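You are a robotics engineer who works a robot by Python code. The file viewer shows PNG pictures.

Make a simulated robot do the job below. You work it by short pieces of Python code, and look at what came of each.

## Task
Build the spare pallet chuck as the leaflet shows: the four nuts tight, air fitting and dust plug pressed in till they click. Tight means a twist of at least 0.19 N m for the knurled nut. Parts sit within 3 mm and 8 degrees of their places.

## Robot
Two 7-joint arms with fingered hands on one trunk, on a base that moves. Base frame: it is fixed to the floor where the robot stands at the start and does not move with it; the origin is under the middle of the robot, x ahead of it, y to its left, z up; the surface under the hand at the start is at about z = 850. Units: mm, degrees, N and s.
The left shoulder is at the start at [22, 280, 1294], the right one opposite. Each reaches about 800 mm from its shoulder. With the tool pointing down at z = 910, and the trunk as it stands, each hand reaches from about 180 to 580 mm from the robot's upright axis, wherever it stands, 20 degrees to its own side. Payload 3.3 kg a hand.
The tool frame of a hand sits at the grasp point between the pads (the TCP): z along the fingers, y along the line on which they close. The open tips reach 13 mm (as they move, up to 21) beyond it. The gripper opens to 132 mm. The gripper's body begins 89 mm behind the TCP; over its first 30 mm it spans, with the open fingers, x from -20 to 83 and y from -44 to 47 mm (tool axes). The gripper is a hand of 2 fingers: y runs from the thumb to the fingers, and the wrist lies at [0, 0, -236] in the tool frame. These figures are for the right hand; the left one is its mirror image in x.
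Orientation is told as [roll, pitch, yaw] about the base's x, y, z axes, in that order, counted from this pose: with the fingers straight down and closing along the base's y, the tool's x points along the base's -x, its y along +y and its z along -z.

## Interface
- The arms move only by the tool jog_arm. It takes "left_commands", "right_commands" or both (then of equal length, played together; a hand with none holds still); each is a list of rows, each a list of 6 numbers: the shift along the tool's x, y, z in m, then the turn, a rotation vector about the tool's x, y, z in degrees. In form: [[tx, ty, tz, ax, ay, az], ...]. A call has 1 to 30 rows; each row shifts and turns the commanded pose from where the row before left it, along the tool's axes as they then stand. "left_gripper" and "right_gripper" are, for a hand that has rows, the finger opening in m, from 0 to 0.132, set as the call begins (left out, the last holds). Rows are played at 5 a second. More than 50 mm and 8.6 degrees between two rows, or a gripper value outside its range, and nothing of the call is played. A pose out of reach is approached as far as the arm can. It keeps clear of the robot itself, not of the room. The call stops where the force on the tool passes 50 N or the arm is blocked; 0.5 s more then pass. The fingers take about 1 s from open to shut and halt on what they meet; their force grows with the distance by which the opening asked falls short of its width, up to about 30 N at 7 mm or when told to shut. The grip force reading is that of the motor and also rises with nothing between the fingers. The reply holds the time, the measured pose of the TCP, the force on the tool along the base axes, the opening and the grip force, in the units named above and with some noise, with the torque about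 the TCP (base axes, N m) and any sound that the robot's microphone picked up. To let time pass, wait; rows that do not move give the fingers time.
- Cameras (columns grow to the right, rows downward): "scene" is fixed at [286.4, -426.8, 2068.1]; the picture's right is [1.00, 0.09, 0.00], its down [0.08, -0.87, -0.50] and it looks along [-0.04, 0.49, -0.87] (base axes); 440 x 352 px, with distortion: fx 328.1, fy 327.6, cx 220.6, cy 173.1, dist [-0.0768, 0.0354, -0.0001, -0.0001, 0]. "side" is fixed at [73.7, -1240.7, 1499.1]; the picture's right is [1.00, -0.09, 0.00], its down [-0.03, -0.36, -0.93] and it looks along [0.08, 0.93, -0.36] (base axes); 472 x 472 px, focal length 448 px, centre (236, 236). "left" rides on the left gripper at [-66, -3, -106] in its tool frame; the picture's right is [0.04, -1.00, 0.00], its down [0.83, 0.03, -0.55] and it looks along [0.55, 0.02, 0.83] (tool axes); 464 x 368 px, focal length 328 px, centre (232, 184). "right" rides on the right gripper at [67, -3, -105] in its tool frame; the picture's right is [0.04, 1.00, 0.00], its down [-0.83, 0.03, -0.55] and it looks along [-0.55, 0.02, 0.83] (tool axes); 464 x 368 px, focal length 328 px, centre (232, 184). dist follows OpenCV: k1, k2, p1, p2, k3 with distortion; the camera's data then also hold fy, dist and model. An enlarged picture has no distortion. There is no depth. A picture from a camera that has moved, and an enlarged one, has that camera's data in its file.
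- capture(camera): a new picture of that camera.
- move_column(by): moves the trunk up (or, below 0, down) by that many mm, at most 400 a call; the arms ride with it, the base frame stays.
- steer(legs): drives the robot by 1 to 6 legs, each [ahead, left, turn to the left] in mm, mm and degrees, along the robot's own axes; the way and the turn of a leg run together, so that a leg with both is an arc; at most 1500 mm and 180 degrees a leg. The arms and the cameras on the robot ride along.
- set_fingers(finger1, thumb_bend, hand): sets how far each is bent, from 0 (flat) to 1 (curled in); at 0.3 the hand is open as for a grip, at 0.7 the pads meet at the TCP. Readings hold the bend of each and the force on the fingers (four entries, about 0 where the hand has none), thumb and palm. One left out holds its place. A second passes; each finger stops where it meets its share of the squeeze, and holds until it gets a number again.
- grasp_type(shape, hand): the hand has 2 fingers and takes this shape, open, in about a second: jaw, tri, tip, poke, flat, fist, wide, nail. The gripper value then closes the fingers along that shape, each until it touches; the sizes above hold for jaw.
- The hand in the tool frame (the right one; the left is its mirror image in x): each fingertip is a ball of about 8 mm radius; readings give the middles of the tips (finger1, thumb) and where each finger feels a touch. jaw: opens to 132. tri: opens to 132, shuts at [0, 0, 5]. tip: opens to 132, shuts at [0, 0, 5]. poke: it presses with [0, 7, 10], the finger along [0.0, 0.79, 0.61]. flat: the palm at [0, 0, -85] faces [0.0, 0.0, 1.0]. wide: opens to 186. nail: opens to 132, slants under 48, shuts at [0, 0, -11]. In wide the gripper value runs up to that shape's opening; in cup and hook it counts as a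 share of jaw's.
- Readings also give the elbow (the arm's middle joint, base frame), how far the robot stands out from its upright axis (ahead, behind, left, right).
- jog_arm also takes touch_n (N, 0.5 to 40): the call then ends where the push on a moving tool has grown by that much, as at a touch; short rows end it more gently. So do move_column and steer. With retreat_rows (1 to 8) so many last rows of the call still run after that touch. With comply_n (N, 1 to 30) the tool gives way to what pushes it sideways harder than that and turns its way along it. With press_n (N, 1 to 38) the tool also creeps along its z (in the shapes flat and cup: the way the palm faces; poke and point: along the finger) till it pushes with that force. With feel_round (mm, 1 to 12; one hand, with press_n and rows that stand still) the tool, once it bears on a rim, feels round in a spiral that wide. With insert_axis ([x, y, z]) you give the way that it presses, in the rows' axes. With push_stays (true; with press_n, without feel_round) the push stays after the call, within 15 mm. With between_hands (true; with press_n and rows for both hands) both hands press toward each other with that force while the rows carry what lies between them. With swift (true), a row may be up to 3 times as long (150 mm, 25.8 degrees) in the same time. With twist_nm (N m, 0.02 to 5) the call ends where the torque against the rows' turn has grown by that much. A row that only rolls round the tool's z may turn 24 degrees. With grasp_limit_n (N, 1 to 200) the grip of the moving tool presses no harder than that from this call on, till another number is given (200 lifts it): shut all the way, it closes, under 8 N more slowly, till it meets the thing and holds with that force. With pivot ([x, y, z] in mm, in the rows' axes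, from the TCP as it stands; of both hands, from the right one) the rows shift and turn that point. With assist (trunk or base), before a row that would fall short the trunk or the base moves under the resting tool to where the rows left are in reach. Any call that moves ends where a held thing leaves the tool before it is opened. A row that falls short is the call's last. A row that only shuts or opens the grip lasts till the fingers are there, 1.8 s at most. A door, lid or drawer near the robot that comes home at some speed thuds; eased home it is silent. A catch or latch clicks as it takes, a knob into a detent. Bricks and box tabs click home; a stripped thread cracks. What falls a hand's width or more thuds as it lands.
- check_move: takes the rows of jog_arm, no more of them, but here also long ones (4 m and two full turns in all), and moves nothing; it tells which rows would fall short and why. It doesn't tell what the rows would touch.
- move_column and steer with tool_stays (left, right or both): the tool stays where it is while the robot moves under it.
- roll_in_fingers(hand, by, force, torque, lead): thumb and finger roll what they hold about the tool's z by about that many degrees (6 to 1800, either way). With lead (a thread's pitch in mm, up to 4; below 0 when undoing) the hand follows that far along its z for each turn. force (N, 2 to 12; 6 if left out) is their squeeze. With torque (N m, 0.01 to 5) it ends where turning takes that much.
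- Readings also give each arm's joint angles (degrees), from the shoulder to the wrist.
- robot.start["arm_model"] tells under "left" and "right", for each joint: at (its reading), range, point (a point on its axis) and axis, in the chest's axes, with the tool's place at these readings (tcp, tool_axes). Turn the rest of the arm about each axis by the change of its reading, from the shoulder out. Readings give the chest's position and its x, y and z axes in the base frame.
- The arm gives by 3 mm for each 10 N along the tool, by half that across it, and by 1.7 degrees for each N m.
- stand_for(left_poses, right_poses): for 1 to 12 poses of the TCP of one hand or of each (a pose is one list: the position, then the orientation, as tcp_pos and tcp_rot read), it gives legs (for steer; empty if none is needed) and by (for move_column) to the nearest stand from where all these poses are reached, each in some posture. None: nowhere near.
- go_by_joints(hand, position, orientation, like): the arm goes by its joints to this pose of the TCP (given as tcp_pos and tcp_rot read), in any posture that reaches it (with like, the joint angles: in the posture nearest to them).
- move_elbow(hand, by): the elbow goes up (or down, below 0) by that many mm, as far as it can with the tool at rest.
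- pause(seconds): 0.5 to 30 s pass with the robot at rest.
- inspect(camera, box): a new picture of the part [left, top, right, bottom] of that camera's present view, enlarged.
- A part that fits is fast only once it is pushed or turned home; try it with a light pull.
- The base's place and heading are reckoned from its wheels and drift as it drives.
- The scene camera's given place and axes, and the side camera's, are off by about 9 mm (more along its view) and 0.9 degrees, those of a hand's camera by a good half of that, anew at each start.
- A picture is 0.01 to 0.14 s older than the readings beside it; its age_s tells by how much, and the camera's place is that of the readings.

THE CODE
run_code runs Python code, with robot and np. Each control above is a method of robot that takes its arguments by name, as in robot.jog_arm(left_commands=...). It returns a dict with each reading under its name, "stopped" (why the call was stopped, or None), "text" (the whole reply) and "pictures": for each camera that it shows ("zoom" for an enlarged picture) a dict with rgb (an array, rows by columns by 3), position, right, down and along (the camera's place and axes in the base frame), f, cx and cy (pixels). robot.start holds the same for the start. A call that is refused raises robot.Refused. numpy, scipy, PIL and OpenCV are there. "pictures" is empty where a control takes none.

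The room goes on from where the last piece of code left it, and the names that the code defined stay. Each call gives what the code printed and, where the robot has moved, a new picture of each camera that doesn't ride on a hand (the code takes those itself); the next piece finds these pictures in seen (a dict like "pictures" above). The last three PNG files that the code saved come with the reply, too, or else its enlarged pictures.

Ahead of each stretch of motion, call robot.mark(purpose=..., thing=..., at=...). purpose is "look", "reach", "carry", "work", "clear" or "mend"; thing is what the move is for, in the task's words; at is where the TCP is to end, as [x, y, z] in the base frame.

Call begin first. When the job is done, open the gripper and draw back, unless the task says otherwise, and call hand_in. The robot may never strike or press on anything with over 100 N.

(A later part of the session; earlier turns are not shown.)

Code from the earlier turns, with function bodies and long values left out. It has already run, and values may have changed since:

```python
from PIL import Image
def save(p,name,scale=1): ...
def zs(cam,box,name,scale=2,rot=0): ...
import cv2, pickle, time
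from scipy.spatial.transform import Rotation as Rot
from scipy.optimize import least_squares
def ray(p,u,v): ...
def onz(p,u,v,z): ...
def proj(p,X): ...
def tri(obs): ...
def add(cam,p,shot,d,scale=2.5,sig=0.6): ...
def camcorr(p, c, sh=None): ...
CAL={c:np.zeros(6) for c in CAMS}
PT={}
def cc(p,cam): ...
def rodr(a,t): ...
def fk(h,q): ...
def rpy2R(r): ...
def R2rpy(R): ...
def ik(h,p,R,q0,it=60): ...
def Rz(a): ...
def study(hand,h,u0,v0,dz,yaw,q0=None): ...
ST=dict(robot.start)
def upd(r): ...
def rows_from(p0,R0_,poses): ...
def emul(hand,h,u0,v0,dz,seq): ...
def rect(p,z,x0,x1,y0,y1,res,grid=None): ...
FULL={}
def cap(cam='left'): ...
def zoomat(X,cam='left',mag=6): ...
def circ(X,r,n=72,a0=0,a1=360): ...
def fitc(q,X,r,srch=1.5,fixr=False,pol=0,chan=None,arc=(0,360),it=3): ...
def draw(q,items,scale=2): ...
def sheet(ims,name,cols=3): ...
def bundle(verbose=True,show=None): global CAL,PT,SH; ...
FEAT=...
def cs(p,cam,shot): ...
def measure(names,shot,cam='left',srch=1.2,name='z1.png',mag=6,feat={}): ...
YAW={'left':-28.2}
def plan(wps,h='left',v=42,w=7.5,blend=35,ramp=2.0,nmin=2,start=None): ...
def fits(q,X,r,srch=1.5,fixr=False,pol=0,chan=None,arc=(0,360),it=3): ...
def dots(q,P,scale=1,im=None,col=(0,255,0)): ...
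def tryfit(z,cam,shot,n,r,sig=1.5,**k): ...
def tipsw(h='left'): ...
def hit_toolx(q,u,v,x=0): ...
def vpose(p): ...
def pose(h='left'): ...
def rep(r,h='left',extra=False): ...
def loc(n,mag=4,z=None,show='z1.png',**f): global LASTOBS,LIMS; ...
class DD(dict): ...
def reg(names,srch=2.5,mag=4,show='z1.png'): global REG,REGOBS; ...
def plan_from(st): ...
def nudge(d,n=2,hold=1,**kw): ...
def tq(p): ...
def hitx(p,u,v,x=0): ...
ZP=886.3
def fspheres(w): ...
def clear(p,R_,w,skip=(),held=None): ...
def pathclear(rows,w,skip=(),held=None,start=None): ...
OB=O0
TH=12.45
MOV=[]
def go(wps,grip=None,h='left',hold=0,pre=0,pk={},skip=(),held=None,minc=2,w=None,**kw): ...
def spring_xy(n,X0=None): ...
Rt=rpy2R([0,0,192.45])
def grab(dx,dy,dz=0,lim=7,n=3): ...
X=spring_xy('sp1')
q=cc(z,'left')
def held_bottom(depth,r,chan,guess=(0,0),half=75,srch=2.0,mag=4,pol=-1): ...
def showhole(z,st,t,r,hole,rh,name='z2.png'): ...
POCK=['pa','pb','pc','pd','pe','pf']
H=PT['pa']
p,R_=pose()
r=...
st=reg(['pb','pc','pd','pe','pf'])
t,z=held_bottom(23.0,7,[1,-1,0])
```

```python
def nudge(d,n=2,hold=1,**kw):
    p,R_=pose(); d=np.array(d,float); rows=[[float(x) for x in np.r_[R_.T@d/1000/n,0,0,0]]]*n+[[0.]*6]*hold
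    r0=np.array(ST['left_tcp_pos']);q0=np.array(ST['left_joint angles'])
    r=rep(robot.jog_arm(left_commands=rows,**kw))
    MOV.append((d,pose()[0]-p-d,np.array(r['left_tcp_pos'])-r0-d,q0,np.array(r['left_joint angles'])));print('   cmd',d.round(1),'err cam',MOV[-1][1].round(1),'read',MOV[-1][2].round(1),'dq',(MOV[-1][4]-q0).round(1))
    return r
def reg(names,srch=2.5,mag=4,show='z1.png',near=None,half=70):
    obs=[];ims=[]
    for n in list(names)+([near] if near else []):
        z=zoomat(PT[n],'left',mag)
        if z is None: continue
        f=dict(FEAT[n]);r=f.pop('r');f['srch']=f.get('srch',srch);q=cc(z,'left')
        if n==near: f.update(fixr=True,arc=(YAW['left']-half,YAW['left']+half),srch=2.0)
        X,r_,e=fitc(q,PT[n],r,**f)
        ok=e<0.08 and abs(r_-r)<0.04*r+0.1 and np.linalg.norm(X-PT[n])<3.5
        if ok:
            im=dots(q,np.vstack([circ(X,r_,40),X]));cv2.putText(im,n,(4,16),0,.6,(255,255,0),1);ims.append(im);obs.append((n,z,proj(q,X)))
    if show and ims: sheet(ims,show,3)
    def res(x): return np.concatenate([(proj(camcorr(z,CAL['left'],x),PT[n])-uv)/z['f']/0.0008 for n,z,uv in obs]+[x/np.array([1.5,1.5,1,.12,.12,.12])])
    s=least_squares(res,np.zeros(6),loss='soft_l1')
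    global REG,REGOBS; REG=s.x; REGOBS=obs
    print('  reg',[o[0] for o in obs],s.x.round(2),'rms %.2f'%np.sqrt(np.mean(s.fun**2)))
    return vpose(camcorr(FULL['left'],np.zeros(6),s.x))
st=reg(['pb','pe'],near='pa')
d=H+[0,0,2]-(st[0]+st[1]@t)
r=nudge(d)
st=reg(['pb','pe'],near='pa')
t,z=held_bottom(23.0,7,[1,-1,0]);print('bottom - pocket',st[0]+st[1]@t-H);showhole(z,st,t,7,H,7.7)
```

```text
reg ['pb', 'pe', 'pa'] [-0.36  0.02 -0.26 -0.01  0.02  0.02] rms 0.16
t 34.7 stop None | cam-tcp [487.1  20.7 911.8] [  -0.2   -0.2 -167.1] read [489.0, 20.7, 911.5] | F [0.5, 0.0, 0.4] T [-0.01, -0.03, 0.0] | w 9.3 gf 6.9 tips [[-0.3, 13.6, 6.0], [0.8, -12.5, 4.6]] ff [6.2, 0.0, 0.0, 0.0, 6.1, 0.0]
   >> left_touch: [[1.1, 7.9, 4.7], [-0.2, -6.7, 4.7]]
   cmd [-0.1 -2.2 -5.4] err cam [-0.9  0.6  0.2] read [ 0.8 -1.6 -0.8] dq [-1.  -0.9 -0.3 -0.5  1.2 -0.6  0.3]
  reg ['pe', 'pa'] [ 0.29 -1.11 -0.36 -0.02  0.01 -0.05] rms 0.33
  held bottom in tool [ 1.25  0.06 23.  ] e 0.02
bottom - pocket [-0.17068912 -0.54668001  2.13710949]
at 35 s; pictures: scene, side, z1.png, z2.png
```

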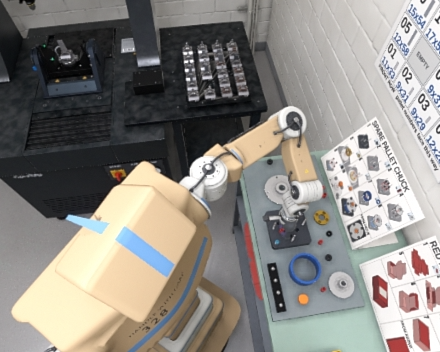

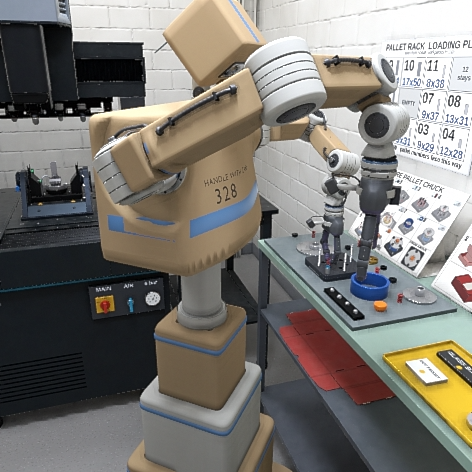

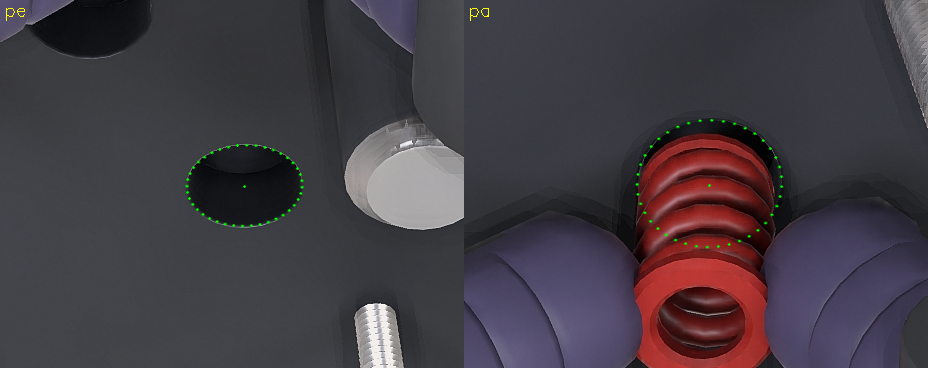

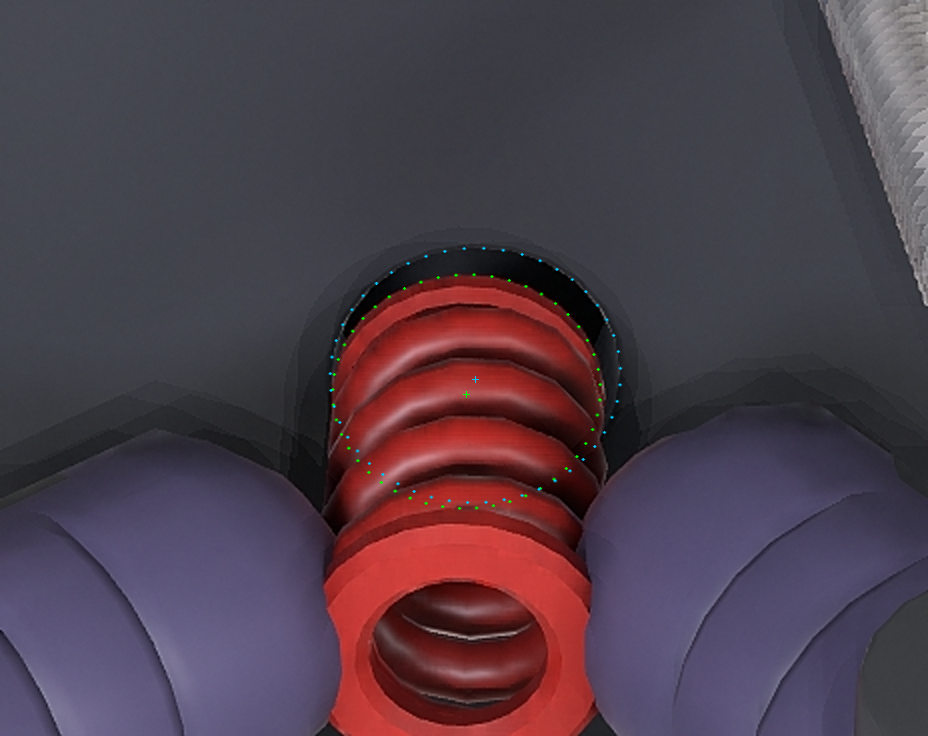

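```python
def insert(lat,depth,n=5,touch=2.5,**kw):
    p,R_=pose();rows=[]
    for i in range(n):
        d=np.r_[np.array(lat[:2])*(i==0),-depth/n];rows.append([float(x) for x in np.r_[R_.T@d/1000,0,0,0]])
    return rep(robot.jog_arm(left_commands=rows,touch_n=touch,**kw))
e=H-(st[0]+st[1]@t)
r=insert(e*0.7,-e[2]+9)
st=reg(['pe','pb']);print('bottom - pocket',st[0]+st[1]@t-H)
z=zoomat(pose()[0]-[0,0,8],'left',3);showhole(z,st,t,7,H,7.7)
```

```text
t 36.0 stop stopped in row 4 (left hand): the force on the tool changed by as much as was asked; the commanded pose now lies on the row's line, as far along as the tool got | cam-tcp [490.   18.8 906.5] [  -0.2   -0.2 -167.2] read [489.2, 20.6, 908.3] | F [0.4, 1.4, 0.5] T [0.0, -0.01, 0.01] | w 5.2 gf 7.1 tips [[-0.8, 7.8, 3.5], [0.0, -6.4, 3.3]] ff [0.0, 0.0, 0.1, 0.0, 0.0, 0.0]
   >> stopped in row 4 (left hand): the force on the tool changed by as much as was asked; the commanded pose now lies on the row's line, as far along as the tool got
  reg ['pe'] [-0.98  0.67 -0.34  0.01  0.02  0.01] rms 0.31
bottom - pocket [ 1.46305635 -0.58082794 -3.15515297]
at 36 s; pictures: scene, side, z1.png, z2.png
```

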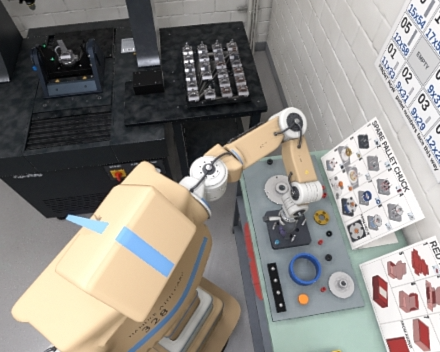

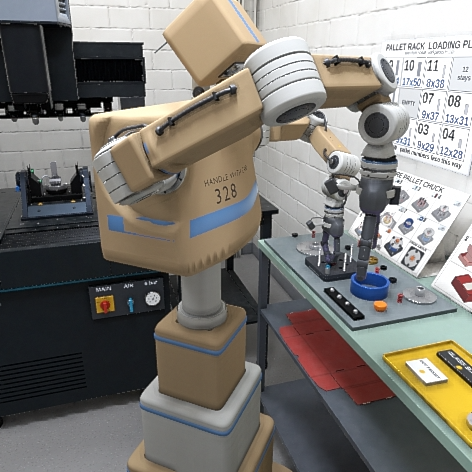

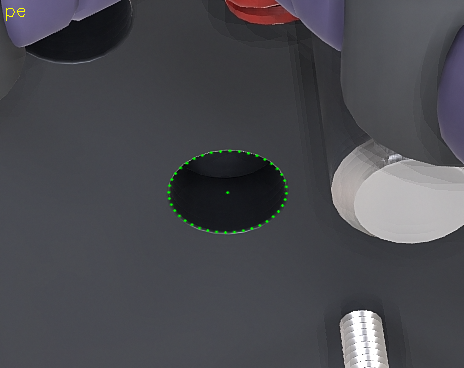

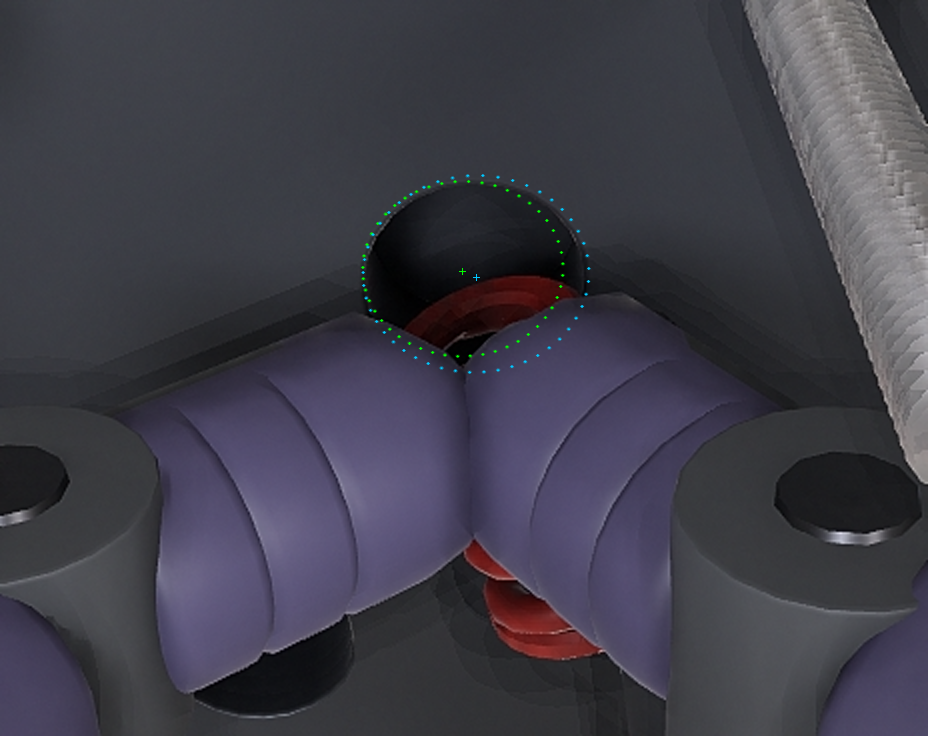

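```python
cap('left');cap('side');cap('scene')
save(FULL['left'],'z1.png',2)
save(zoomat(PT['pa']+[10,0,5],'side',10),'z2.png',2)
save(zoomat(PT['pa']+[10,0,5],'scene',8),'z3.png',2)
```

```text
at 36 s; pictures: z1.png, z2.png, z3.png
```

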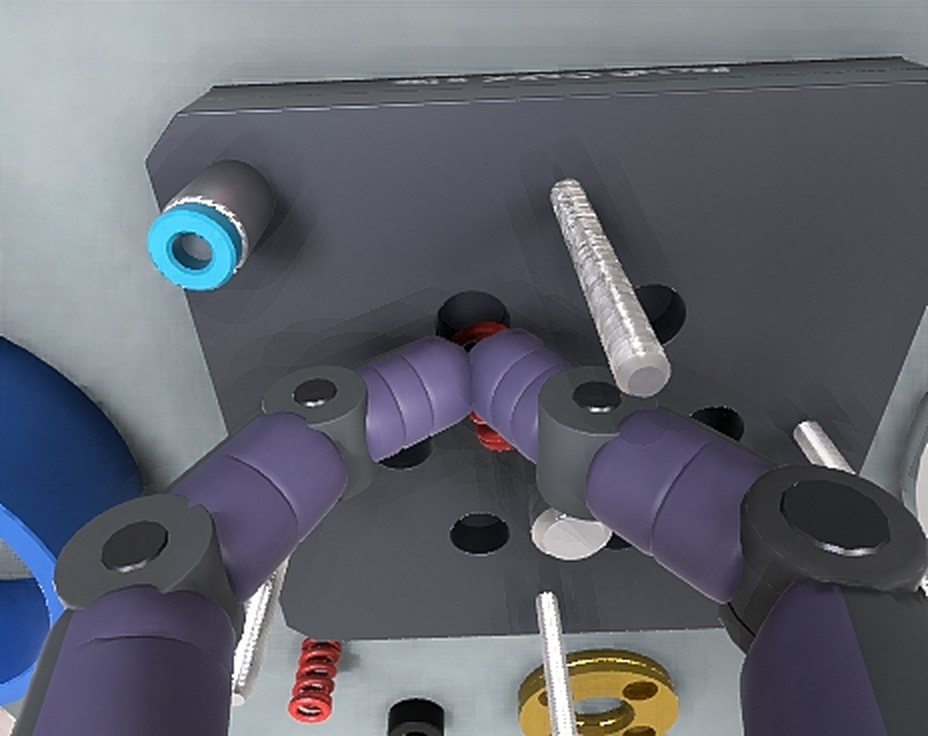

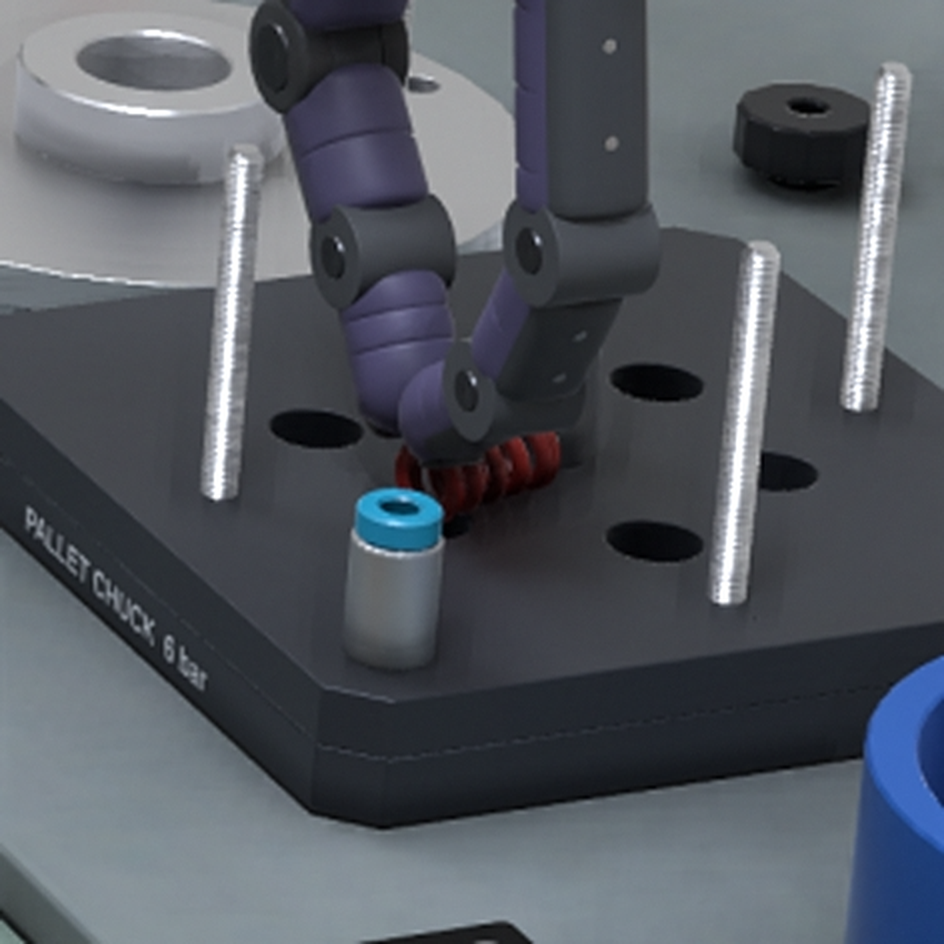

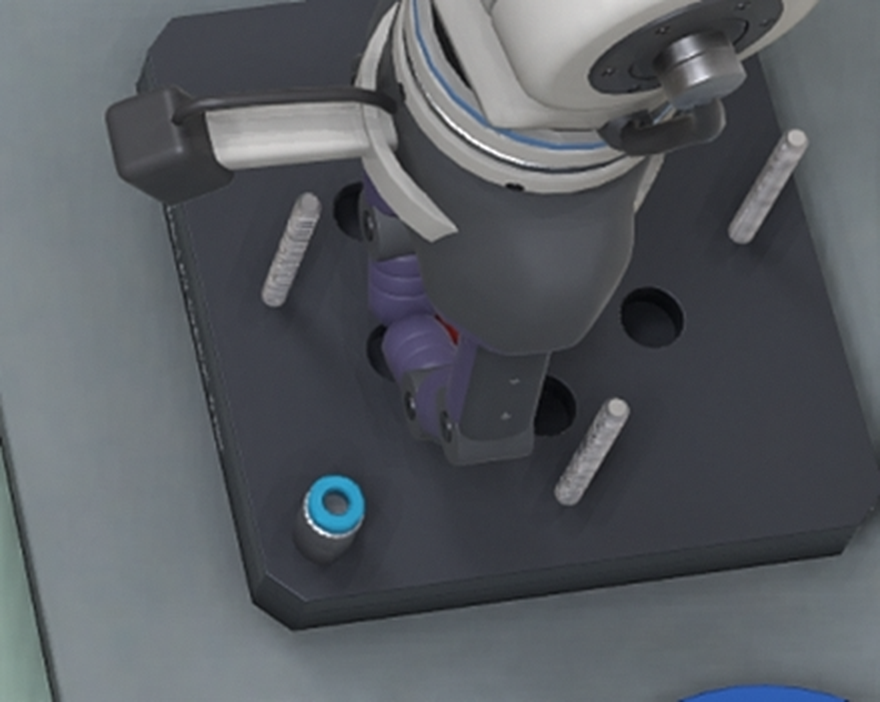

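```python
def Rlean(yaw,lam):
    """lam>0: wrist leans away from the camera's side"""
    ax=np.array([-np.sin(np.radians(yaw)),np.cos(np.radians(yaw)),0])
    return Rot.from_rotvec(-ax*np.radians(lam)).as_matrix()@rpy2R([0,0,yaw])
def chest(): return np.array(ST['chest position']),np.array(ST['chest axes']).T
def uv2w(u,v,z): return Rz(TH)@np.array([u,v,0])+[0,0,z]
print('chest',chest()[1].round(3),'fk check',chest()[0]+chest()[1]@fk('left',ST['left_joint angles'])[0],chest()[0]+chest()[1].T@fk('left',ST['left_joint angles'])[0],ST['left_tcp_pos'])
print(Rlean(192,-30)[:,2], Rlean(192,30)[:,2])
```

```text
chest [[ 0.882  0.471  0.007]
 [-0.471  0.882 -0.002]
 [-0.007 -0.002  1.   ]] fk check [485.65062433  20.7409988  910.33972856] [ 83.20877726 237.05034973 913.74038545] [489.2, 20.6, 908.3]
[ 0.4890738   0.10395585 -0.8660254 ] [-0.4890738  -0.10395585 -0.8660254 ]
at 36 s; pictures: none, as the robot has not moved
```

```python
from scipy.spatial.transform import Slerp
def interp_poses(keys,v=35,w=7):
    out=[]
    for (p0,Ra),(p1,Rb) in zip(keys[:-1],keys[1:]):
        ang=np.degrees(np.linalg.norm(Rot.from_matrix(Ra.T@Rb).as_rotvec()));n=max(1,int(np.ceil(max(np.linalg.norm(np.array(p1)-p0)/v,ang/w))))
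        sl=Slerp([0,1],Rot.from_matrix([Ra,Rb]))
        out+=[(np.array(p0)+(np.array(p1)-p0)*k/n,sl(k/n).as_matrix()) for k in range(1,n+1)]
    return out
def simik(poses,q=None):
    c,C=chest();q=np.array(ST['left_joint angles']) if q is None else q;worst=0;mm=(999,0)
    for p,R_ in poses:
        q,err,mg,pts=ik('left',C.T@(p-c),C.T@R_,q,it=20);worst=max(worst,err)
        if mg.min()<mm[0]: mm=(round(mg.min()),int(mg.argmin())+1)
    return q.round(),round(worst,1),mm,(c+C@pts[3]).round(),(c+C@pts[5]).round()
p,R_=pose()
for v in (-100,40,110,190):
  for yaw in (162,192,222):
    for lam in (-75,-88):
        E=uv2w(405,v,882)
        keys=[(p,R_),(p+[0,0,70],R_),(uv2w(420,v,975),Rlean(yaw,-25)),(E+[0,0,40],Rlean(yaw,lam)),(E,Rlean(yaw,lam))]
        ps=interp_poses(keys);o=simik(ps)
        c=robot.check_move(left_commands=rows_from(p,R_,interp_poses(keys,60,15)))
        print(v,yaw,lam,o,c['text'].split('\n')[0][:150])
```

```text
-100 162 -75 (array([-47.,  32., -38.,  98.,  63.,  17., -56.]), np.float64(109.9), (0, 4), array([ 137.,  188., 1137.]), array([200.,  60., 943.])) left hand would fall short: row 4, 5, 6, 7, 8, 9, 10 (row 4: joint 4 at its end (1 is at the shoulder); short by 20.0 mm and 12.0 degrees; another pos
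-100 162 -88 (array([-44.,  17., -24.,  81.,  56.,  42., -51.]), np.float64(109.9), (0, 4), array([ 101.,  133., 1108.]), array([192.,  63., 890.])) left hand would fall short: row 4, 5, 6, 7, 8, 9, 10, 11 (row 4: joint 4 at its end (1 is at the shoulder); short by 20.0 mm and 12.0 degrees; another
-100 192 -75 (array([ 109.,  -23., -147.,  144.,   62., -108.,  106.]), np.float64(540.5), (0, 4), array([ 392., -249., 1388.]), array([ 214., -224., 1227.])) left hand would fall short: row 3, 4, 5, 6, 7, 8, 9 (row 3: joint 3, 4 at its end (1 is at the shoulder); short by 9.0 mm and 3.0 degrees; another pos
-100 192 -88 (array([ -29.,  -23., -143.,  144.,    3., -115.,   87.]), np.float64(894.9), (0, 4), array([  35.,  -61., 1110.]), array([  13.,  -77., 1379.])) left hand would fall short: row 3, 4, 5, 6, 7, 8, 9, 10 (row 3: joint 3, 4 at its end (1 is at the shoulder); short by 9.0 mm and 3.0 degrees; another
-100 222 -75 (array([  53.,  -23., -147.,  122.,  -84.,  -10.,  172.]), np.float64(290.0), (0, 5), array([ 339., -221., 1151.]), array([ 164., -135., 1051.])) left hand would fall short: row 4, 5, 6, 7, 8, 9, 10 (row 4: joint 3, 4 at its end (1 is at the shoulder); short by 18.0 mm and 9.0 degrees; the last 
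-100 222 -88 (array([  46.,  -23., -147.,  101.,  -84.,   -2.,  172.]), np.float64(317.1), (0, 5), array([ 318., -210., 1129.]), array([ 148., -171.,  996.])) left hand would fall short: row 4, 5, 6, 7, 8, 9, 10, 11 (row 4: joint 3, 4 at its end (1 is at the shoulder); short by 18.0 mm and 9.0 degrees; the l
40 162 -75 (array([-59.,  32., -23.,  80.,  64.,  34., -31.]), np.float64(55.7), (0, 4), array([ 116.,  209., 1176.]), array([170., 197., 943.])) left hand would fall short: row 4, 5, 6, 7, 8, 9, 10 (row 4: joint 4 at its end (1 is at the shoulder); short by 38.0 mm and 11.0 degrees; another pos
40 162 -88 (array([-48.,  15.,  -1.,  60.,  55.,  63., -29.]), np.float64(68.2), (0, 4), array([  90.,  139., 1119.]), array([162., 199., 890.])) left hand would fall short: row 4, 5, 6, 7, 8, 9, 10, 11 (row 4: joint 4 at its end (1 is at the shoulder); short by 38.0 mm and 11.0 degrees; another
40 192 -75 (array([ 144.,  147.,  -62.,  144.,   48.,  115., -172.]), np.float64(655.1), (0, 4), array([ 182.,  211., 1147.]), array([ 208.,  202., 1398.])) left hand would fall short: row 4, 5, 6, 7, 8, 9, 10 (row 4: joint 4, 5 at its end (1 is at the shoulder); short by 42.0 mm and 7.0 degrees; another p
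40 192 -88 (array([ 127.,  147., -147.,  114.,   52.,   67.,  -82.]), np.float64(670.9), (0, 4), array([ 153.,  218., 1166.]), array([ 399.,  206., 1128.])) left hand would fall short: row 4, 5, 6, 7, 8, 9, 10, 11 (row 4: joint 4, 5 at its end (1 is at the shoulder); short by 42.0 mm and 7.0 degrees; anoth
40 222 -75 (array([  36.,    4.,  147.,  103.,   84., -115.,   56.]), np.float64(779.4), (0, 5), array([ 374.,  -53., 1077.]), array([235.,  80., 972.])) left hand would fall short: row 4, 5, 6, 7, 8, 9, 10 (row 4: joint 4, 5 at its end (1 is at the shoulder); short by 45.0 mm and 12.0 degrees; another 
40 222 -88 (array([  23.,    2.,  147.,   86.,   78., -115.,   50.]), np.float64(822.9), (0, 5), array([ 318.,  -33., 1049.]), array([185., 104., 930.])) left hand would fall short: row 4, 5, 6, 7, 8, 9, 10, 11 (row 4: joint 4, 5 at its end (1 is at the shoulder); short by 45.0 mm and 12.0 degrees; the 
110 162 -75 (array([ 114.,  147., -147.,   85.,    6.,   52.,  -59.]), np.float64(200.8), (0, 3), array([ 126.,  233., 1209.]), array([ 309.,  308., 1025.])) left hand would fall short: row 8, 9, 10, 11 (row 8: joint 2, 3 at its end (1 is at the shoulder); short by 8.0 mm and 7.0 degrees; another posture of
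110 162 -88 (array([ 128.,  147., -147.,   63.,  -17.,   73.,  -76.]), np.float64(196.7), (0, 3), array([ 155.,  217., 1164.]), array([293., 333., 966.])) left hand would fall short: row 8, 9, 10, 11, 12 (row 8: joint 2, 3 at its end (1 is at the shoulder); short by 6.0 mm and 7.0 degrees; another postur
110 192 -75 (array([ 115.,  147., -147.,  117.,   50.,   57.,  -74.]), np.float64(516.0), (0, 4), array([ 126.,  232., 1208.]), array([ 363.,  216., 1126.])) left hand would fall short: row 4, 5, 8, 9, 10, 11 (row 4: joint 4 at its end (1 is at the shoulder); short by 16.0 mm and 2.0 degrees; another postur
110 192 -88 (array([ 124.,  147., -147.,  105.,   55.,   63.,  -62.]), np.float64(513.0), (0, 4), array([ 145.,  222., 1177.]), array([ 381.,  244., 1107.])) left hand would fall short: row 4, 5, 8, 9, 10, 11, 12 (row 4: joint 4 at its end (1 is at the shoulder); short by 16.0 mm and 2.0 degrees; another po
110 222 -75 (array([   9.,   53., -107.,  105.,  -17., -115.,  106.]), np.float64(151.0), (0, 4), array([ 346.,  164., 1130.]), array([198.,  38., 946.])) left hand would fall short: row 4, 5, 6, 7, 8, 9, 10, 11 (row 4: joint 4, 5 at its end (1 is at the shoulder); short by 21.0 mm and 4.0 degrees; anoth
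110 222 -88 (array([   7.,   43., -109.,   90.,   -9., -115.,  102.]), np.float64(158.3), (0, 4), array([ 327.,  135., 1097.]), array([186.,  27., 894.])) left hand would fall short: row 4, 5, 6, 7, 8, 9, 10, 11, 12 (row 4: joint 4, 5 at its end (1 is at the shoulder); short by 21.0 mm and 4.0 degrees; a
190 162 -75 (array([ 127.,  147., -141.,   38.,  -46.,   76.,  -91.]), np.float64(117.7), (0, 2), array([ 155.,  219., 1167.]), array([190., 372., 968.])) left hand would fall short: row 9, 10, 11, 12 (row 9: joint 2, 3 at its end (1 is at the shoulder); short by 6.0 mm and 5.0 degrees; another posture o
190 162 -88 (array([ 142.,  147., -147.,   15.,   -0.,  101.,  -55.]), np.float64(122.6), (0, 2), array([ 196.,  195., 1126.]), array([184., 388., 937.])) left hand would fall short: row 9, 10, 11, 12, 13 (row 9: joint 2, 3 at its end (1 is at the shoulder); short by 4.0 mm and 5.0 degrees; the last pose
190 192 -75 (array([-61.,  16.,  -0.,  72.,  59.,  29., -21.]), np.float64(157.3), (0, 3), array([  60.,  167., 1169.]), array([131., 225., 943.])) left hand would fall short: row 9, 10, 11, 12 (row 9: joint 2, 3 at its end (1 is at the shoulder); short by 14.0 mm and 12.0 degrees; another posture
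190 192 -88 (array([ 121.,  147., -147.,   93.,   56.,   54.,  -41.]), np.float64(436.1), (0, 3), array([ 139.,  226., 1186.]), array([ 353.,  292., 1084.])) left hand would fall short: row 9, 10, 11, 12, 13 (row 9: joint 2, 3 at its end (1 is at the shoulder); short by 11.0 mm and 12.0 degrees; another pos
190 222 -75 (array([-54.,  -3.,  13.,  94.,  52.,   7., -45.]), np.float64(201.1), (0, 5), array([  29.,   80., 1133.]), array([185., 120., 943.])) left hand would fall short: row 9, 10, 11, 12 (row 9: joint 2, 3 at its end (1 is at the shoulder); short by 14.0 mm and 12.0 degrees; another posture
190 222 -88 (array([-41.,  -8.,  21.,  75.,  57.,  27., -39.]), np.float64(258.0), (0, 5), array([  61.,   40., 1092.]), array([179., 115., 890.])) left hand would fall short: row 9, 10, 11, 12, 13 (row 9: joint 2, 3 at its end (1 is at the shoulder); short by 11.0 mm and 12.0 degrees; another pos
at 36 s; pictures: scene, side
```

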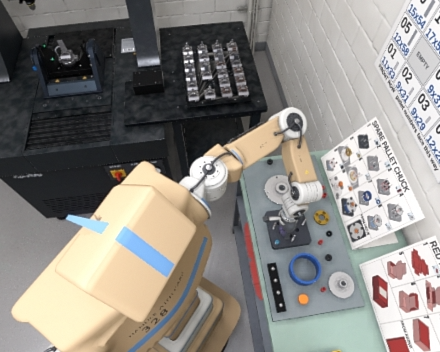

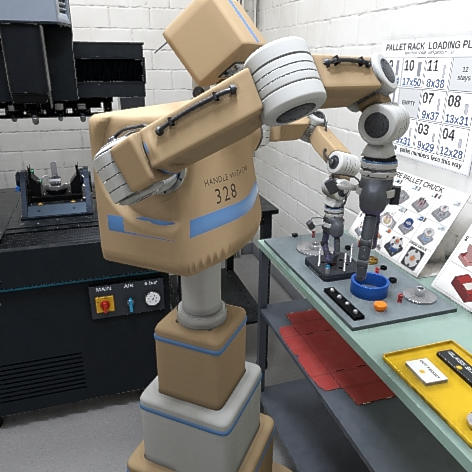

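```python
p,R_=pose()
pre=[(p,R_),(p+[0,0,70],R_),(np.array([505,25,980.]),rpy2R([0,0,110])),(np.array([505,25,980.]),rpy2R([0,0,27]))]
qpre=simik(interp_poses(pre));print(qpre)
res_=[]
for (u,v) in [(410,30),(420,120),(450,200),(500,200),(600,20),(620,150),(690,160),(600,-170),(470,-170)]:
  for az in (-45,-25,0,25):
    for lam in (70,):
        yaw=TH+az;E=uv2w(u,v,882)
        keys=[pre[-1],(np.r_[E[:2],985],Rlean(yaw,25)),(E+[0,0,60],Rlean(yaw,lam)),(E,Rlean(yaw,lam))]
        o=simik(interp_poses(keys),qpre[0])
        c=robot.check_move(left_commands=rows_from(p,R_,interp_poses(pre+keys[1:],200,45)))
        if o[1]<3 or 'every' in c['text']: print((u,v),az,lam,o,c['text'].split('\n')[0][:110])
```

```text
(array([ 89.,  82., -99., 124., -81.,  -6., -83.]), np.float64(0.0), (3, 5), array([ 421.,  203., 1320.]), array([ 505.,   25., 1216.]))
(620, 150) -25 70 (array([ -22.,   48.,  -55.,   19.,   73.,   19., -151.]), np.float64(0.0), (0, 5), array([ 262.,  193., 1125.]), array([356., 328., 963.])) left hand would fall short: row 8 (row 8: joint 5 at its end (1 is at the shoulder); short by 10.0 mm and 11.0
(620, 150) 0 70 (array([ -12.,   66.,  -88.,   68.,   76.,  -37., -166.]), np.float64(1.9), (0, 7), array([ 320.,  224., 1187.]), array([356., 232., 963.])) left hand would fall short: row 8 (row 8: joint 3, 5 at its end (1 is at the shoulder); short by 5.0 mm and 5.
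(690, 160) 0 70 (array([   0.,   68.,  -95.,   55.,   60.,  -34., -149.]), np.float64(0.0), (3, 5), array([ 346.,  213., 1189.]), array([422., 257., 963.])) every row is in reach
(690, 160) 25 70 (array([  20.,   70., -101.,   74.,   38.,  -64., -142.]), np.float64(0.0), (2, 5), array([ 383.,  201., 1207.]), array([463., 170., 963.])) every row is in reach
at 36 s; pictures: scene, side
```

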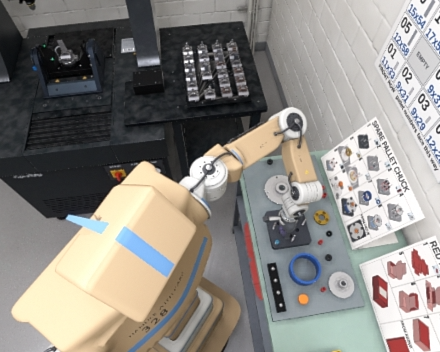

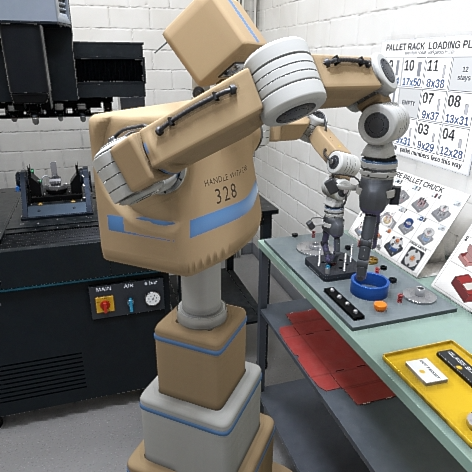

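```python
robot.mark(purpose='mend',thing='spring',at=[503,26,899])
p,R_=pose()
r=go([(p+[0,0,66],192.45),((500,24,976),112)],grip=26,pk=dict(v=26,blend=12))
st=reg(POCK,show=None)
z=zoomat([502,26,893],'left',5);save(z,'z1.png',2);LZ=camcorr(z,CAL['left'],REG)
cap('side');cap('scene')
zs_=zoomat([502,26,893],'side',12);save(zs_,'z2.png',2)
```

```text
t 39.6 stop None | cam-tcp [496.8  25.2 978.7] [  0.4   0.1 111.7] read [497.7, 25.2, 978.7] | F [-0.7, -0.4, -0.6] T [0.04, -0.01, -0.04] | w 27.1 gf 0.0 tips [[-0.7, 21.0, 5.2], [0.3, -21.3, 4.0]] ff [0.0, 0.1, 0.0, 0.1, 0.0, 0.0]
   rows 16 clear (8.5, 'plate', 0) err cam [-3.2  1.2  2.7] read [-1.5 -0.6  0.9] q [95.0, 83.0, -106.5, 127.0, -80.1, -6.4, 3.1]
  reg ['pa', 'pb', 'pc', 'pd', 'pe', 'pf'] [-0.44 -0.04 -0.96 -0.01  0.01  0.  ] rms 0.34
at 40 s; pictures: scene, side, z1.png, z2.png
```

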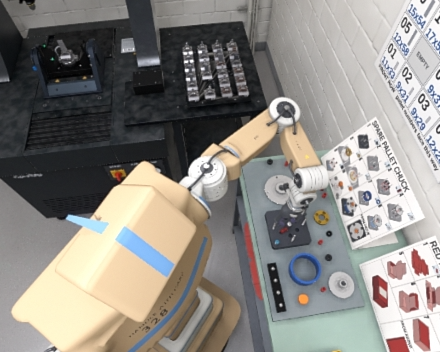

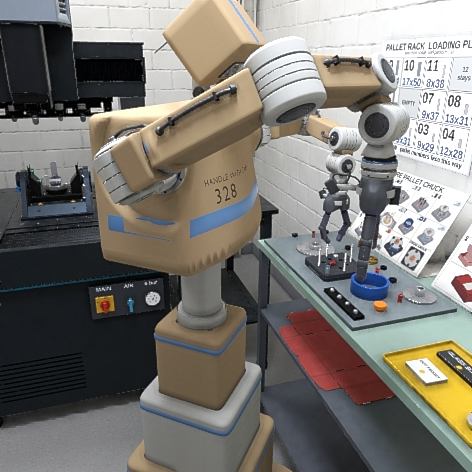

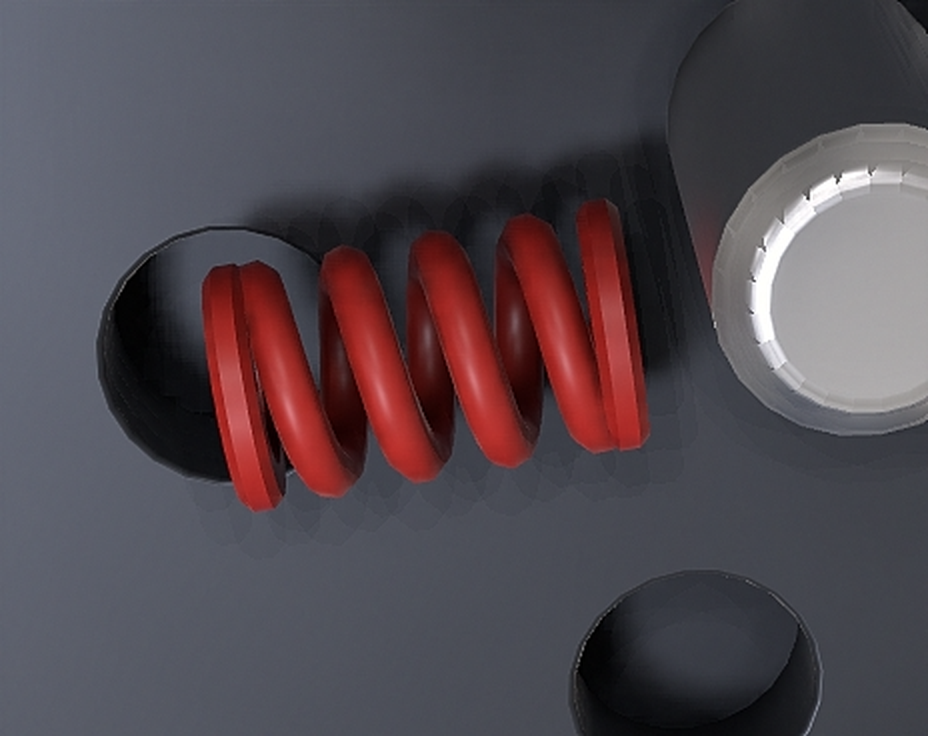

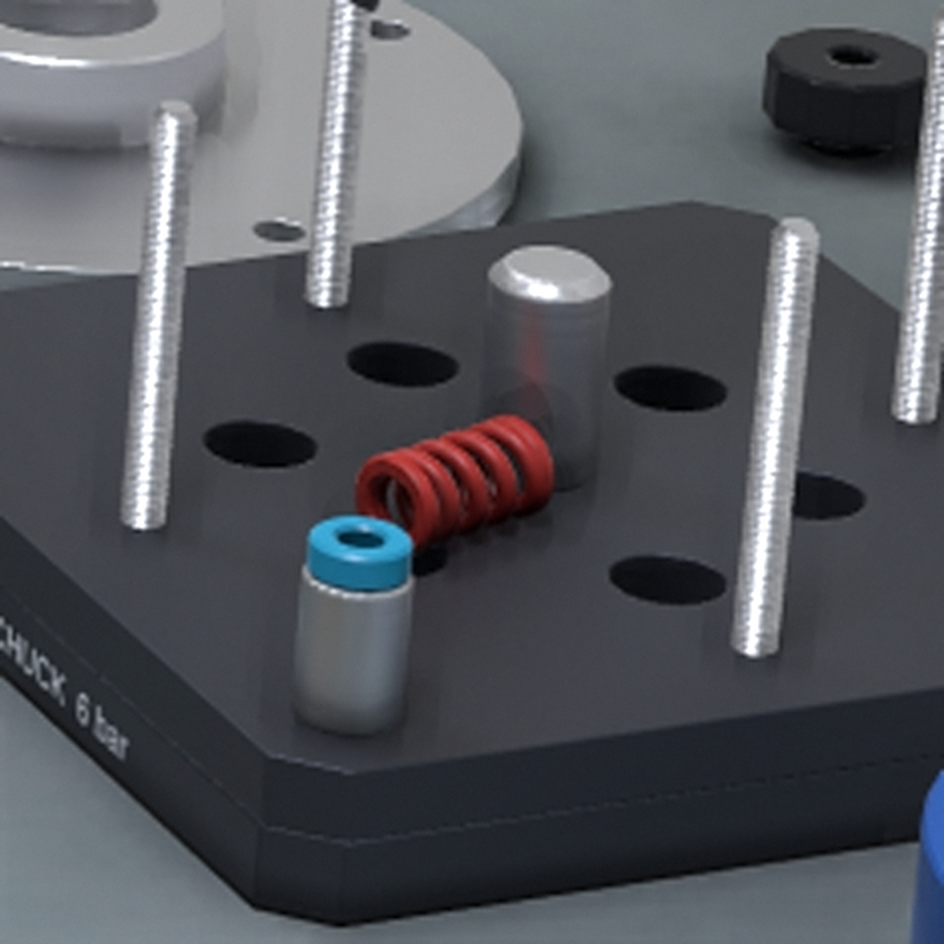

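```python
ZS=ZP+7
E1=onz(LZ,230/2,389/2,ZS);E2=onz(LZ,630/2,322/2,ZS);ax=(E2-E1)/np.linalg.norm(E2-E1);az=np.degrees(np.arctan2(ax[1],ax[0]));print(E1,E2,np.linalg.norm(E2-E1),az)
n_=np.array([-ax[1],ax[0],0])
for k in('post','sN','sR','sL','fit'): c=np.r_[OB[k][0],ZS]-E1;print(k,round(c@ax,1),round(c@n_,1))
for s in (11,13,15):
  for lam in (0,-10,-15,-20,-25):
    R_=Rlean(az,lam);G=E1+ax*s+[0,0,2];print(s,lam,[clear(G-R_@[0,0,4.8],R_,w,skip=('plate',)) for w in(14,20,24)])
```

```text
[488.65792212  20.99277358 893.3       ] [508.96378325  32.31661195 893.3       ] 23.249888424088617 29.146814536244246
post 34.8 7.7
sN -20.9 24.4
sR 18.0 -48.0
sL 51.4 63.5
fit -40.1 -32.7
11 0 [(-7.6, 'sR'), (-8.2, 'sR'), (-8.4, 'sR')]
11 -10 [(-11.5, 'sR'), (-12.5, 'sR'), (-12.5, 'sR')]
11 -15 [(-8.2, 'sR'), (-8.8, 'sR'), (-9.0, 'sR')]
11 -20 [(-4.2, 'sR'), (-4.9, 'sR'), (-5.4, 'sR')]
11 -25 [(-0.7, 'sR'), (-1.6, 'sR'), (-2.3, 'sR')]
13 0 [(-9.3, 'sR'), (-10.0, 'sR'), (-10.3, 'sR')]
13 -10 [(-10.2, 'sR'), (-11.0, 'sR'), (-11.4, 'sR')]
13 -15 [(-6.4, 'sR'), (-6.9, 'sR'), (-7.2, 'sR')]
13 -20 [(-2.3, 'sR'), (-3.1, 'sR'), (-3.5, 'sR')]
13 -25 [(1.1, 'sR'), (0.1, 'sR'), (-0.5, 'sR')]
15 0 [(-10.7, 'sR'), (-11.5, 'sR'), (-11.7, 'sR')]
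15 -10 [(-8.6, 'sR'), (-9.2, 'sR'), (-9.4, 'sR')]
15 -15 [(-4.5, 'sR'), (-4.9, 'sR'), (-5.3, 'sR')]
15 -20 [(-0.5, 'sR'), (-1.2, 'sR'), (-1.8, 'sR')]
15 -25 [(2.2, 'post'), (1.8, 'sR'), (1.1, 'sR')]
at 40 s; pictures: none, as the robot has not moved
```

```python
best=[]
for s in (13,14,15,16,17):
  for lam in (-20,-24,-28):
    for dy in (0,5,10):
      R_=Rlean(az+dy,lam);G=E1+ax*s+[0,0,2];P=G-R_@[0,0,4.8]
      c=clear(P,R_,22,skip=('plate',))
      for name,dirn in (('vert',np.array([0,0,1.])),('axis',-R_[:,2])):
        ca=min(clear(P+dirn*k,R_,22,skip=('plate',)) for k in range(0,80,4))
        best.append((min(c[0],ca[0]),s,lam,dy,name,c,ca))
best.sort(reverse=True)
for b in best[:6]: print(b)
print()
for b in [b for b in best if b[3]==0][:5]: print(b)
print()
for b in [b for b in best if b[3]==5 and b[2]>-28][:5]: print(b)
p,R_=pose()
Rp=Rlean(az+5,-26);Pp=E1+ax*15+[0,0,2]-Rp@[0,0,4.8]
pre=[(p,R_),(Pp-Rp[:,2]*80,Rp),(Pp,Rp),(Pp-Rp[:,2]*80,Rp)]
qpre=simik(interp_poses(pre));print(qpre)
for (u,v) in [(640,140),(660,140),(660,160),(680,150)]:
  for a_ in (0,10,20,30):
    lam=65;yaw=TH+a_;E=uv2w(u,v,882)
    keys=[pre[-1],(np.r_[E[:2]*.7+.3*Pp[:2],990],Rlean(yaw,25)),(E+[0,0,50],Rlean(yaw,lam)),(E,Rlean(yaw,lam))]
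    o=simik(interp_poses(keys),qpre[0]);c=robot.check_move(left_commands=rows_from(p,R_,interp_poses(pre+keys[1:],100,20)))
    print((u,v),a_,o,clear(E,Rlean(yaw,lam),24),c['text'].split('\n')[0][:110])
```

```text
(8.2, 13, -28, 10, 'vert', (8.2, 'sL'), (8.2, 'sL'))
(8.1, 15, -24, 10, 'vert', (8.1, 'sR'), (8.1, 'sR'))
(7.8, 16, -24, 10, 'vert', (7.8, 'post'), (7.8, 'post'))
(7.6, 14, -28, 10, 'vert', (7.6, 'sL'), (7.6, 'sL'))
(7.3, 17, -20, 10, 'vert', (7.3, 'post'), (7.3, 'post'))
(7.3, 14, -24, 10, 'vert', (7.3, 'sR'), (7.3, 'sR'))

(3.8, 16, -28, 0, 'vert', (3.8, 'sR'), (3.8, 'sR'))
(3.6, 17, -28, 0, 'vert', (3.6, 'post'), (3.6, 'post'))
(3.0, 15, -28, 0, 'vert', (3.0, 'sR'), (3.0, 'sR'))
(2.7, 17, -24, 0, 'vert', (2.7, 'sR'), (2.7, 'sR'))
(2.1, 14, -28, 0, 'vert', (2.1, 'sR'), (2.1, 'sR'))

(5.5, 17, -24, 5, 'vert', (5.5, 'post'), (5.5, 'post'))
(5.4, 16, -24, 5, 'vert', (5.4, 'sR'), (5.4, 'sR'))
(4.6, 15, -24, 5, 'vert', (4.6, 'sR'), (4.6, 'sR'))
(4.1, 17, -20, 5, 'vert', (4.1, 'sR'), (4.1, 'sR'))
(3.8, 14, -24, 5, 'vert', (3.8, 'sR'), (3.8, 'sR'))
(array([  93.,   72., -114.,   78.,  -80.,   29., -115.]), np.float64(0.0), (4, 5), array([ 453.,  170., 1321.]), array([ 618.,  107., 1184.]))
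(640, 140) 0 (array([  -5.,   73.,  -93.,   75.,   67.,  -38., -162.]), np.float64(0.0), (3, 5), array([ 344.,  228., 1215.]), array([386., 229., 982.])) (16.0, 'cov') every row is in reach
(640, 140) 10 (array([   3.,   73.,  -96.,   82.,   64.,  -50., -162.]), np.float64(0.0), (3, 7), array([ 356.,  222., 1216.]), array([397., 193., 982.])) (19.5, 'cov') every row is in reach
(640, 140) 20 (array([  14.,   73., -103.,   86.,   58.,  -63., -157.]), np.float64(0.0), (2, 5), array([ 371.,  214., 1217.]), array([414., 160., 982.])) (14.2, 'n2') every row is in reach
(640, 140) 30 (array([  25.,   74., -107.,   90.,   37.,  -74., -141.]), np.float64(0.0), (2, 5), array([ 388.,  206., 1225.]), array([437., 130., 982.])) (10.5, 'n2') every row is in reach
(660, 140) 0 (array([  -1.,   74.,  -93.,   72.,   62.,  -36., -158.]), np.float64(0.0), (3, 5), array([ 350.,  226., 1217.]), array([405., 233., 982.])) (18.6, 'n2') every row is in reach
(660, 140) 10 (array([   6.,   74.,  -96.,   79.,   57.,  -49., -158.]), np.float64(0.0), (3, 5), array([ 361.,  221., 1220.]), array([416., 197., 982.])) (13.4, 'n2') every row is in reach
(660, 140) 20 (array([  15.,   74., -100.,   84.,   49.,  -61., -152.]), np.float64(0.0), (2, 5), array([ 375.,  214., 1222.]), array([434., 164., 982.])) (10.6, 'n2') every row is in reach
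(660, 140) 30 (array([  24.,   74., -101.,   87.,   28.,  -72., -136.]), np.float64(0.0), (2, 5), array([ 389.,  207., 1227.]), array([456., 134., 982.])) (10.4, 'n2') every row is in reach
(660, 160) 0 (array([  -4.,   73.,  -93.,   68.,   61.,  -34., -154.]), np.float64(0.0), (3, 5), array([ 346.,  228., 1216.]), array([401., 252., 982.])) (16.1, 'sp6') every row is in reach
(660, 160) 10 (array([   2.,   75.,  -94.,   76.,   56.,  -46., -154.]), np.float64(0.0), (3, 5), array([ 357.,  225., 1221.]), array([412., 217., 982.])) (18.3, 'sp6') every row is in reach
(660, 160) 20 (array([  10.,   75.,  -96.,   82.,   48.,  -58., -150.]), np.float64(0.0), (2, 5), array([ 368.,  219., 1224.]), array([429., 184., 982.])) (20.4, 'sp6') every row is in reach
(660, 160) 30 (array([  18.,   75.,  -95.,   85.,   30.,  -68., -137.]), np.float64(0.0), (2, 5), array([ 381.,  213., 1228.]), array([452., 154., 982.])) (19.1, 'n2') every row is in reach
(680, 150) 0 (array([   0.,   73.,  -93.,   67.,   57.,  -34., -153.]), np.float64(0.0), (3, 5), array([ 353.,  224., 1216.]), array([423., 247., 982.])) (20.3, 'n3') every row is in reach
(680, 150) 10 (array([   6.,   75.,  -94.,   75.,   51.,  -46., -153.]), np.float64(0.0), (3, 5), array([ 363.,  221., 1222.]), array([434., 211., 982.])) (17.9, 'n2') every row is in reach
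(680, 150) 20 (array([  14.,   75.,  -95.,   80.,   41.,  -57., -147.]), np.float64(0.0), (2, 5), array([ 375.,  215., 1225.]), array([451., 178., 982.])) (17.1, 'n2') every row is in reach
(680, 150) 30 (array([  22.,   74.,  -95.,   83.,   22.,  -67., -134.]), np.float64(0.0), (2, 5), array([ 388.,  207., 1227.]), array([474., 149., 982.])) (13.8, 'sp5') every row is in reach
at 40 s; pictures: scene, side
```

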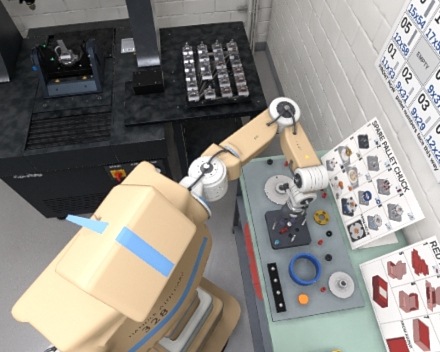

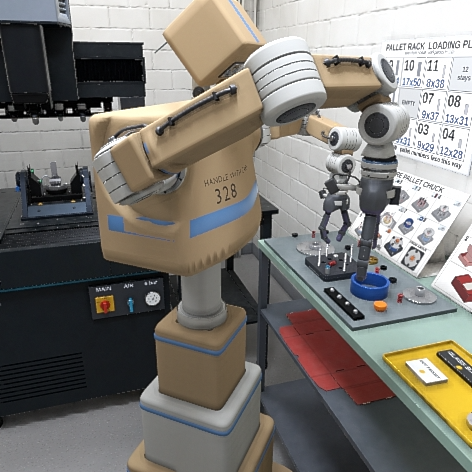

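```python
LAM={'left':0.}
def plan(wps,h='left',v=42,w=7.5,blend=35,ramp=2.0,nmin=2,start=None,fixrot=1.0):
    """wps: [(xyz,yaw[,lean])]. Rounded corners, eased ends."""
    p0,R_=pose(h) if start is None else start
    W=[np.r_[p0,YAW[h],LAM[h]]]+[np.r_[x[0],x[1],x[2] if len(x)>2 else 0] for x in wps]
    pts=[W[0]]
    for i in range(1,len(W)-1):
        a,b,c=W[i-1],W[i],W[i+1];la=max(np.linalg.norm((b-a)[:3]),1e-6);lc=max(np.linalg.norm((c-b)[:3]),1e-6)
        A=b+(a-b)*min(blend/la,0.5);C=b+(c-b)*min(blend/lc,0.5)
        pts+=[(1-t)**2*A+2*t*(1-t)*b+t*t*C for t in np.linspace(0,1,12)]
    pts.append(W[-1]);pts=np.array(pts)
    d=np.diff(pts,axis=0);ds=np.maximum(np.maximum(np.linalg.norm(d[:,:3],axis=1)/v,np.linalg.norm(d[:,3:],axis=1)/w),1e-9);S=np.r_[0,np.cumsum(ds)]
    n=max(nmin,int(np.ceil(S[-1])))
    while True:
        k=np.arange(n)+0.5;sp=np.minimum(1,np.minimum(k/ramp,(n-k)/(ramp*1.3)))
        if sp.sum()>=S[-1]: break
        n+=1
    s=np.cumsum(sp)/sp.sum()*S[-1]
    Q=np.stack([np.interp(s,S,pts[:,j]) for j in range(5)],1)
    tilt=Rot.from_matrix(R_@Rlean(YAW[h],LAM[h]).T).as_rotvec()
    poses=[(q[:3],Rot.from_rotvec(tilt*(1-fixrot*si/S[-1])).as_matrix()@Rlean(q[3],q[4])) for q,si in zip(Q,s)]
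    return rows_from(p0,R_,poses)
_fs=fspheres
def fspheres(w): return np.vstack([_fs(w),[[-66,0,-106,20],[-40,0,-110,13],[0,20,-112,24],[0,-20,-112,24],[0,0,-160,37],[0,0,-236,58]]])
_go=go
def go(wps,**k):
    r=_go(wps,**k); LAM['left']=wps[-1][2] if len(wps[-1])>2 else 0.; return r
yp=az+5;lp_=-24;Rp=Rlean(yp,lp_);G=E1+ax*16+[0,0,2];Pp=G-Rp@[0,0,4.8]
r=go([(Pp+[0,0,72],yp,lp_),(Pp+[0,0,16],yp,lp_)],grip=22,w=27,pk=dict(v=22,blend=14,start=st))
st=reg(POCK,show='z1.png');print(st[0]-Pp,clear(st[0],st[1],22))
q=camcorr(FULL['left'],CAL['left'],REG);Image.fromarray(draw(q,[(E1,0),(E2,0),(G,0,(255,255,0))])).save('z2.png')
cap('side');save(zoomat([502,26,910],'side',8),'z3.png',2)
```

```text
t 43.0 stop None | cam-tcp [506.7  30.2 915.9] [ 0.4 23.9 34.1] read [506.4, 29.7, 917.2] | F [-0.5, 0.0, 0.0] T [0.02, 0.0, 0.01] | w 22.4 gf 0.1 tips [[0.3, 18.9, 4.8], [0.3, -19.1, 4.2]] ff [0.0, 0.1, 0.0, 0.0, 0.1, 0.0]
   rows 16 clear (4.4, 'sR', 14) err cam [ 2.   0.3 -0.7] read [ 0.8 -0.2  0.6] q [89.8, 73.9, -121.0, 90.1, -63.9, 23.0, -102.9]
  reg ['pb', 'pc', 'pd', 'pe', 'pf'] [-1.75 -1.03 -0.09 -0.05  0.01 -0.02] rms 0.47
[ 0.67285824 -0.748874   16.21636216] (4.8, 'sR')
at 43 s; pictures: scene, side, z1.png, z2.png, z3.png
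```

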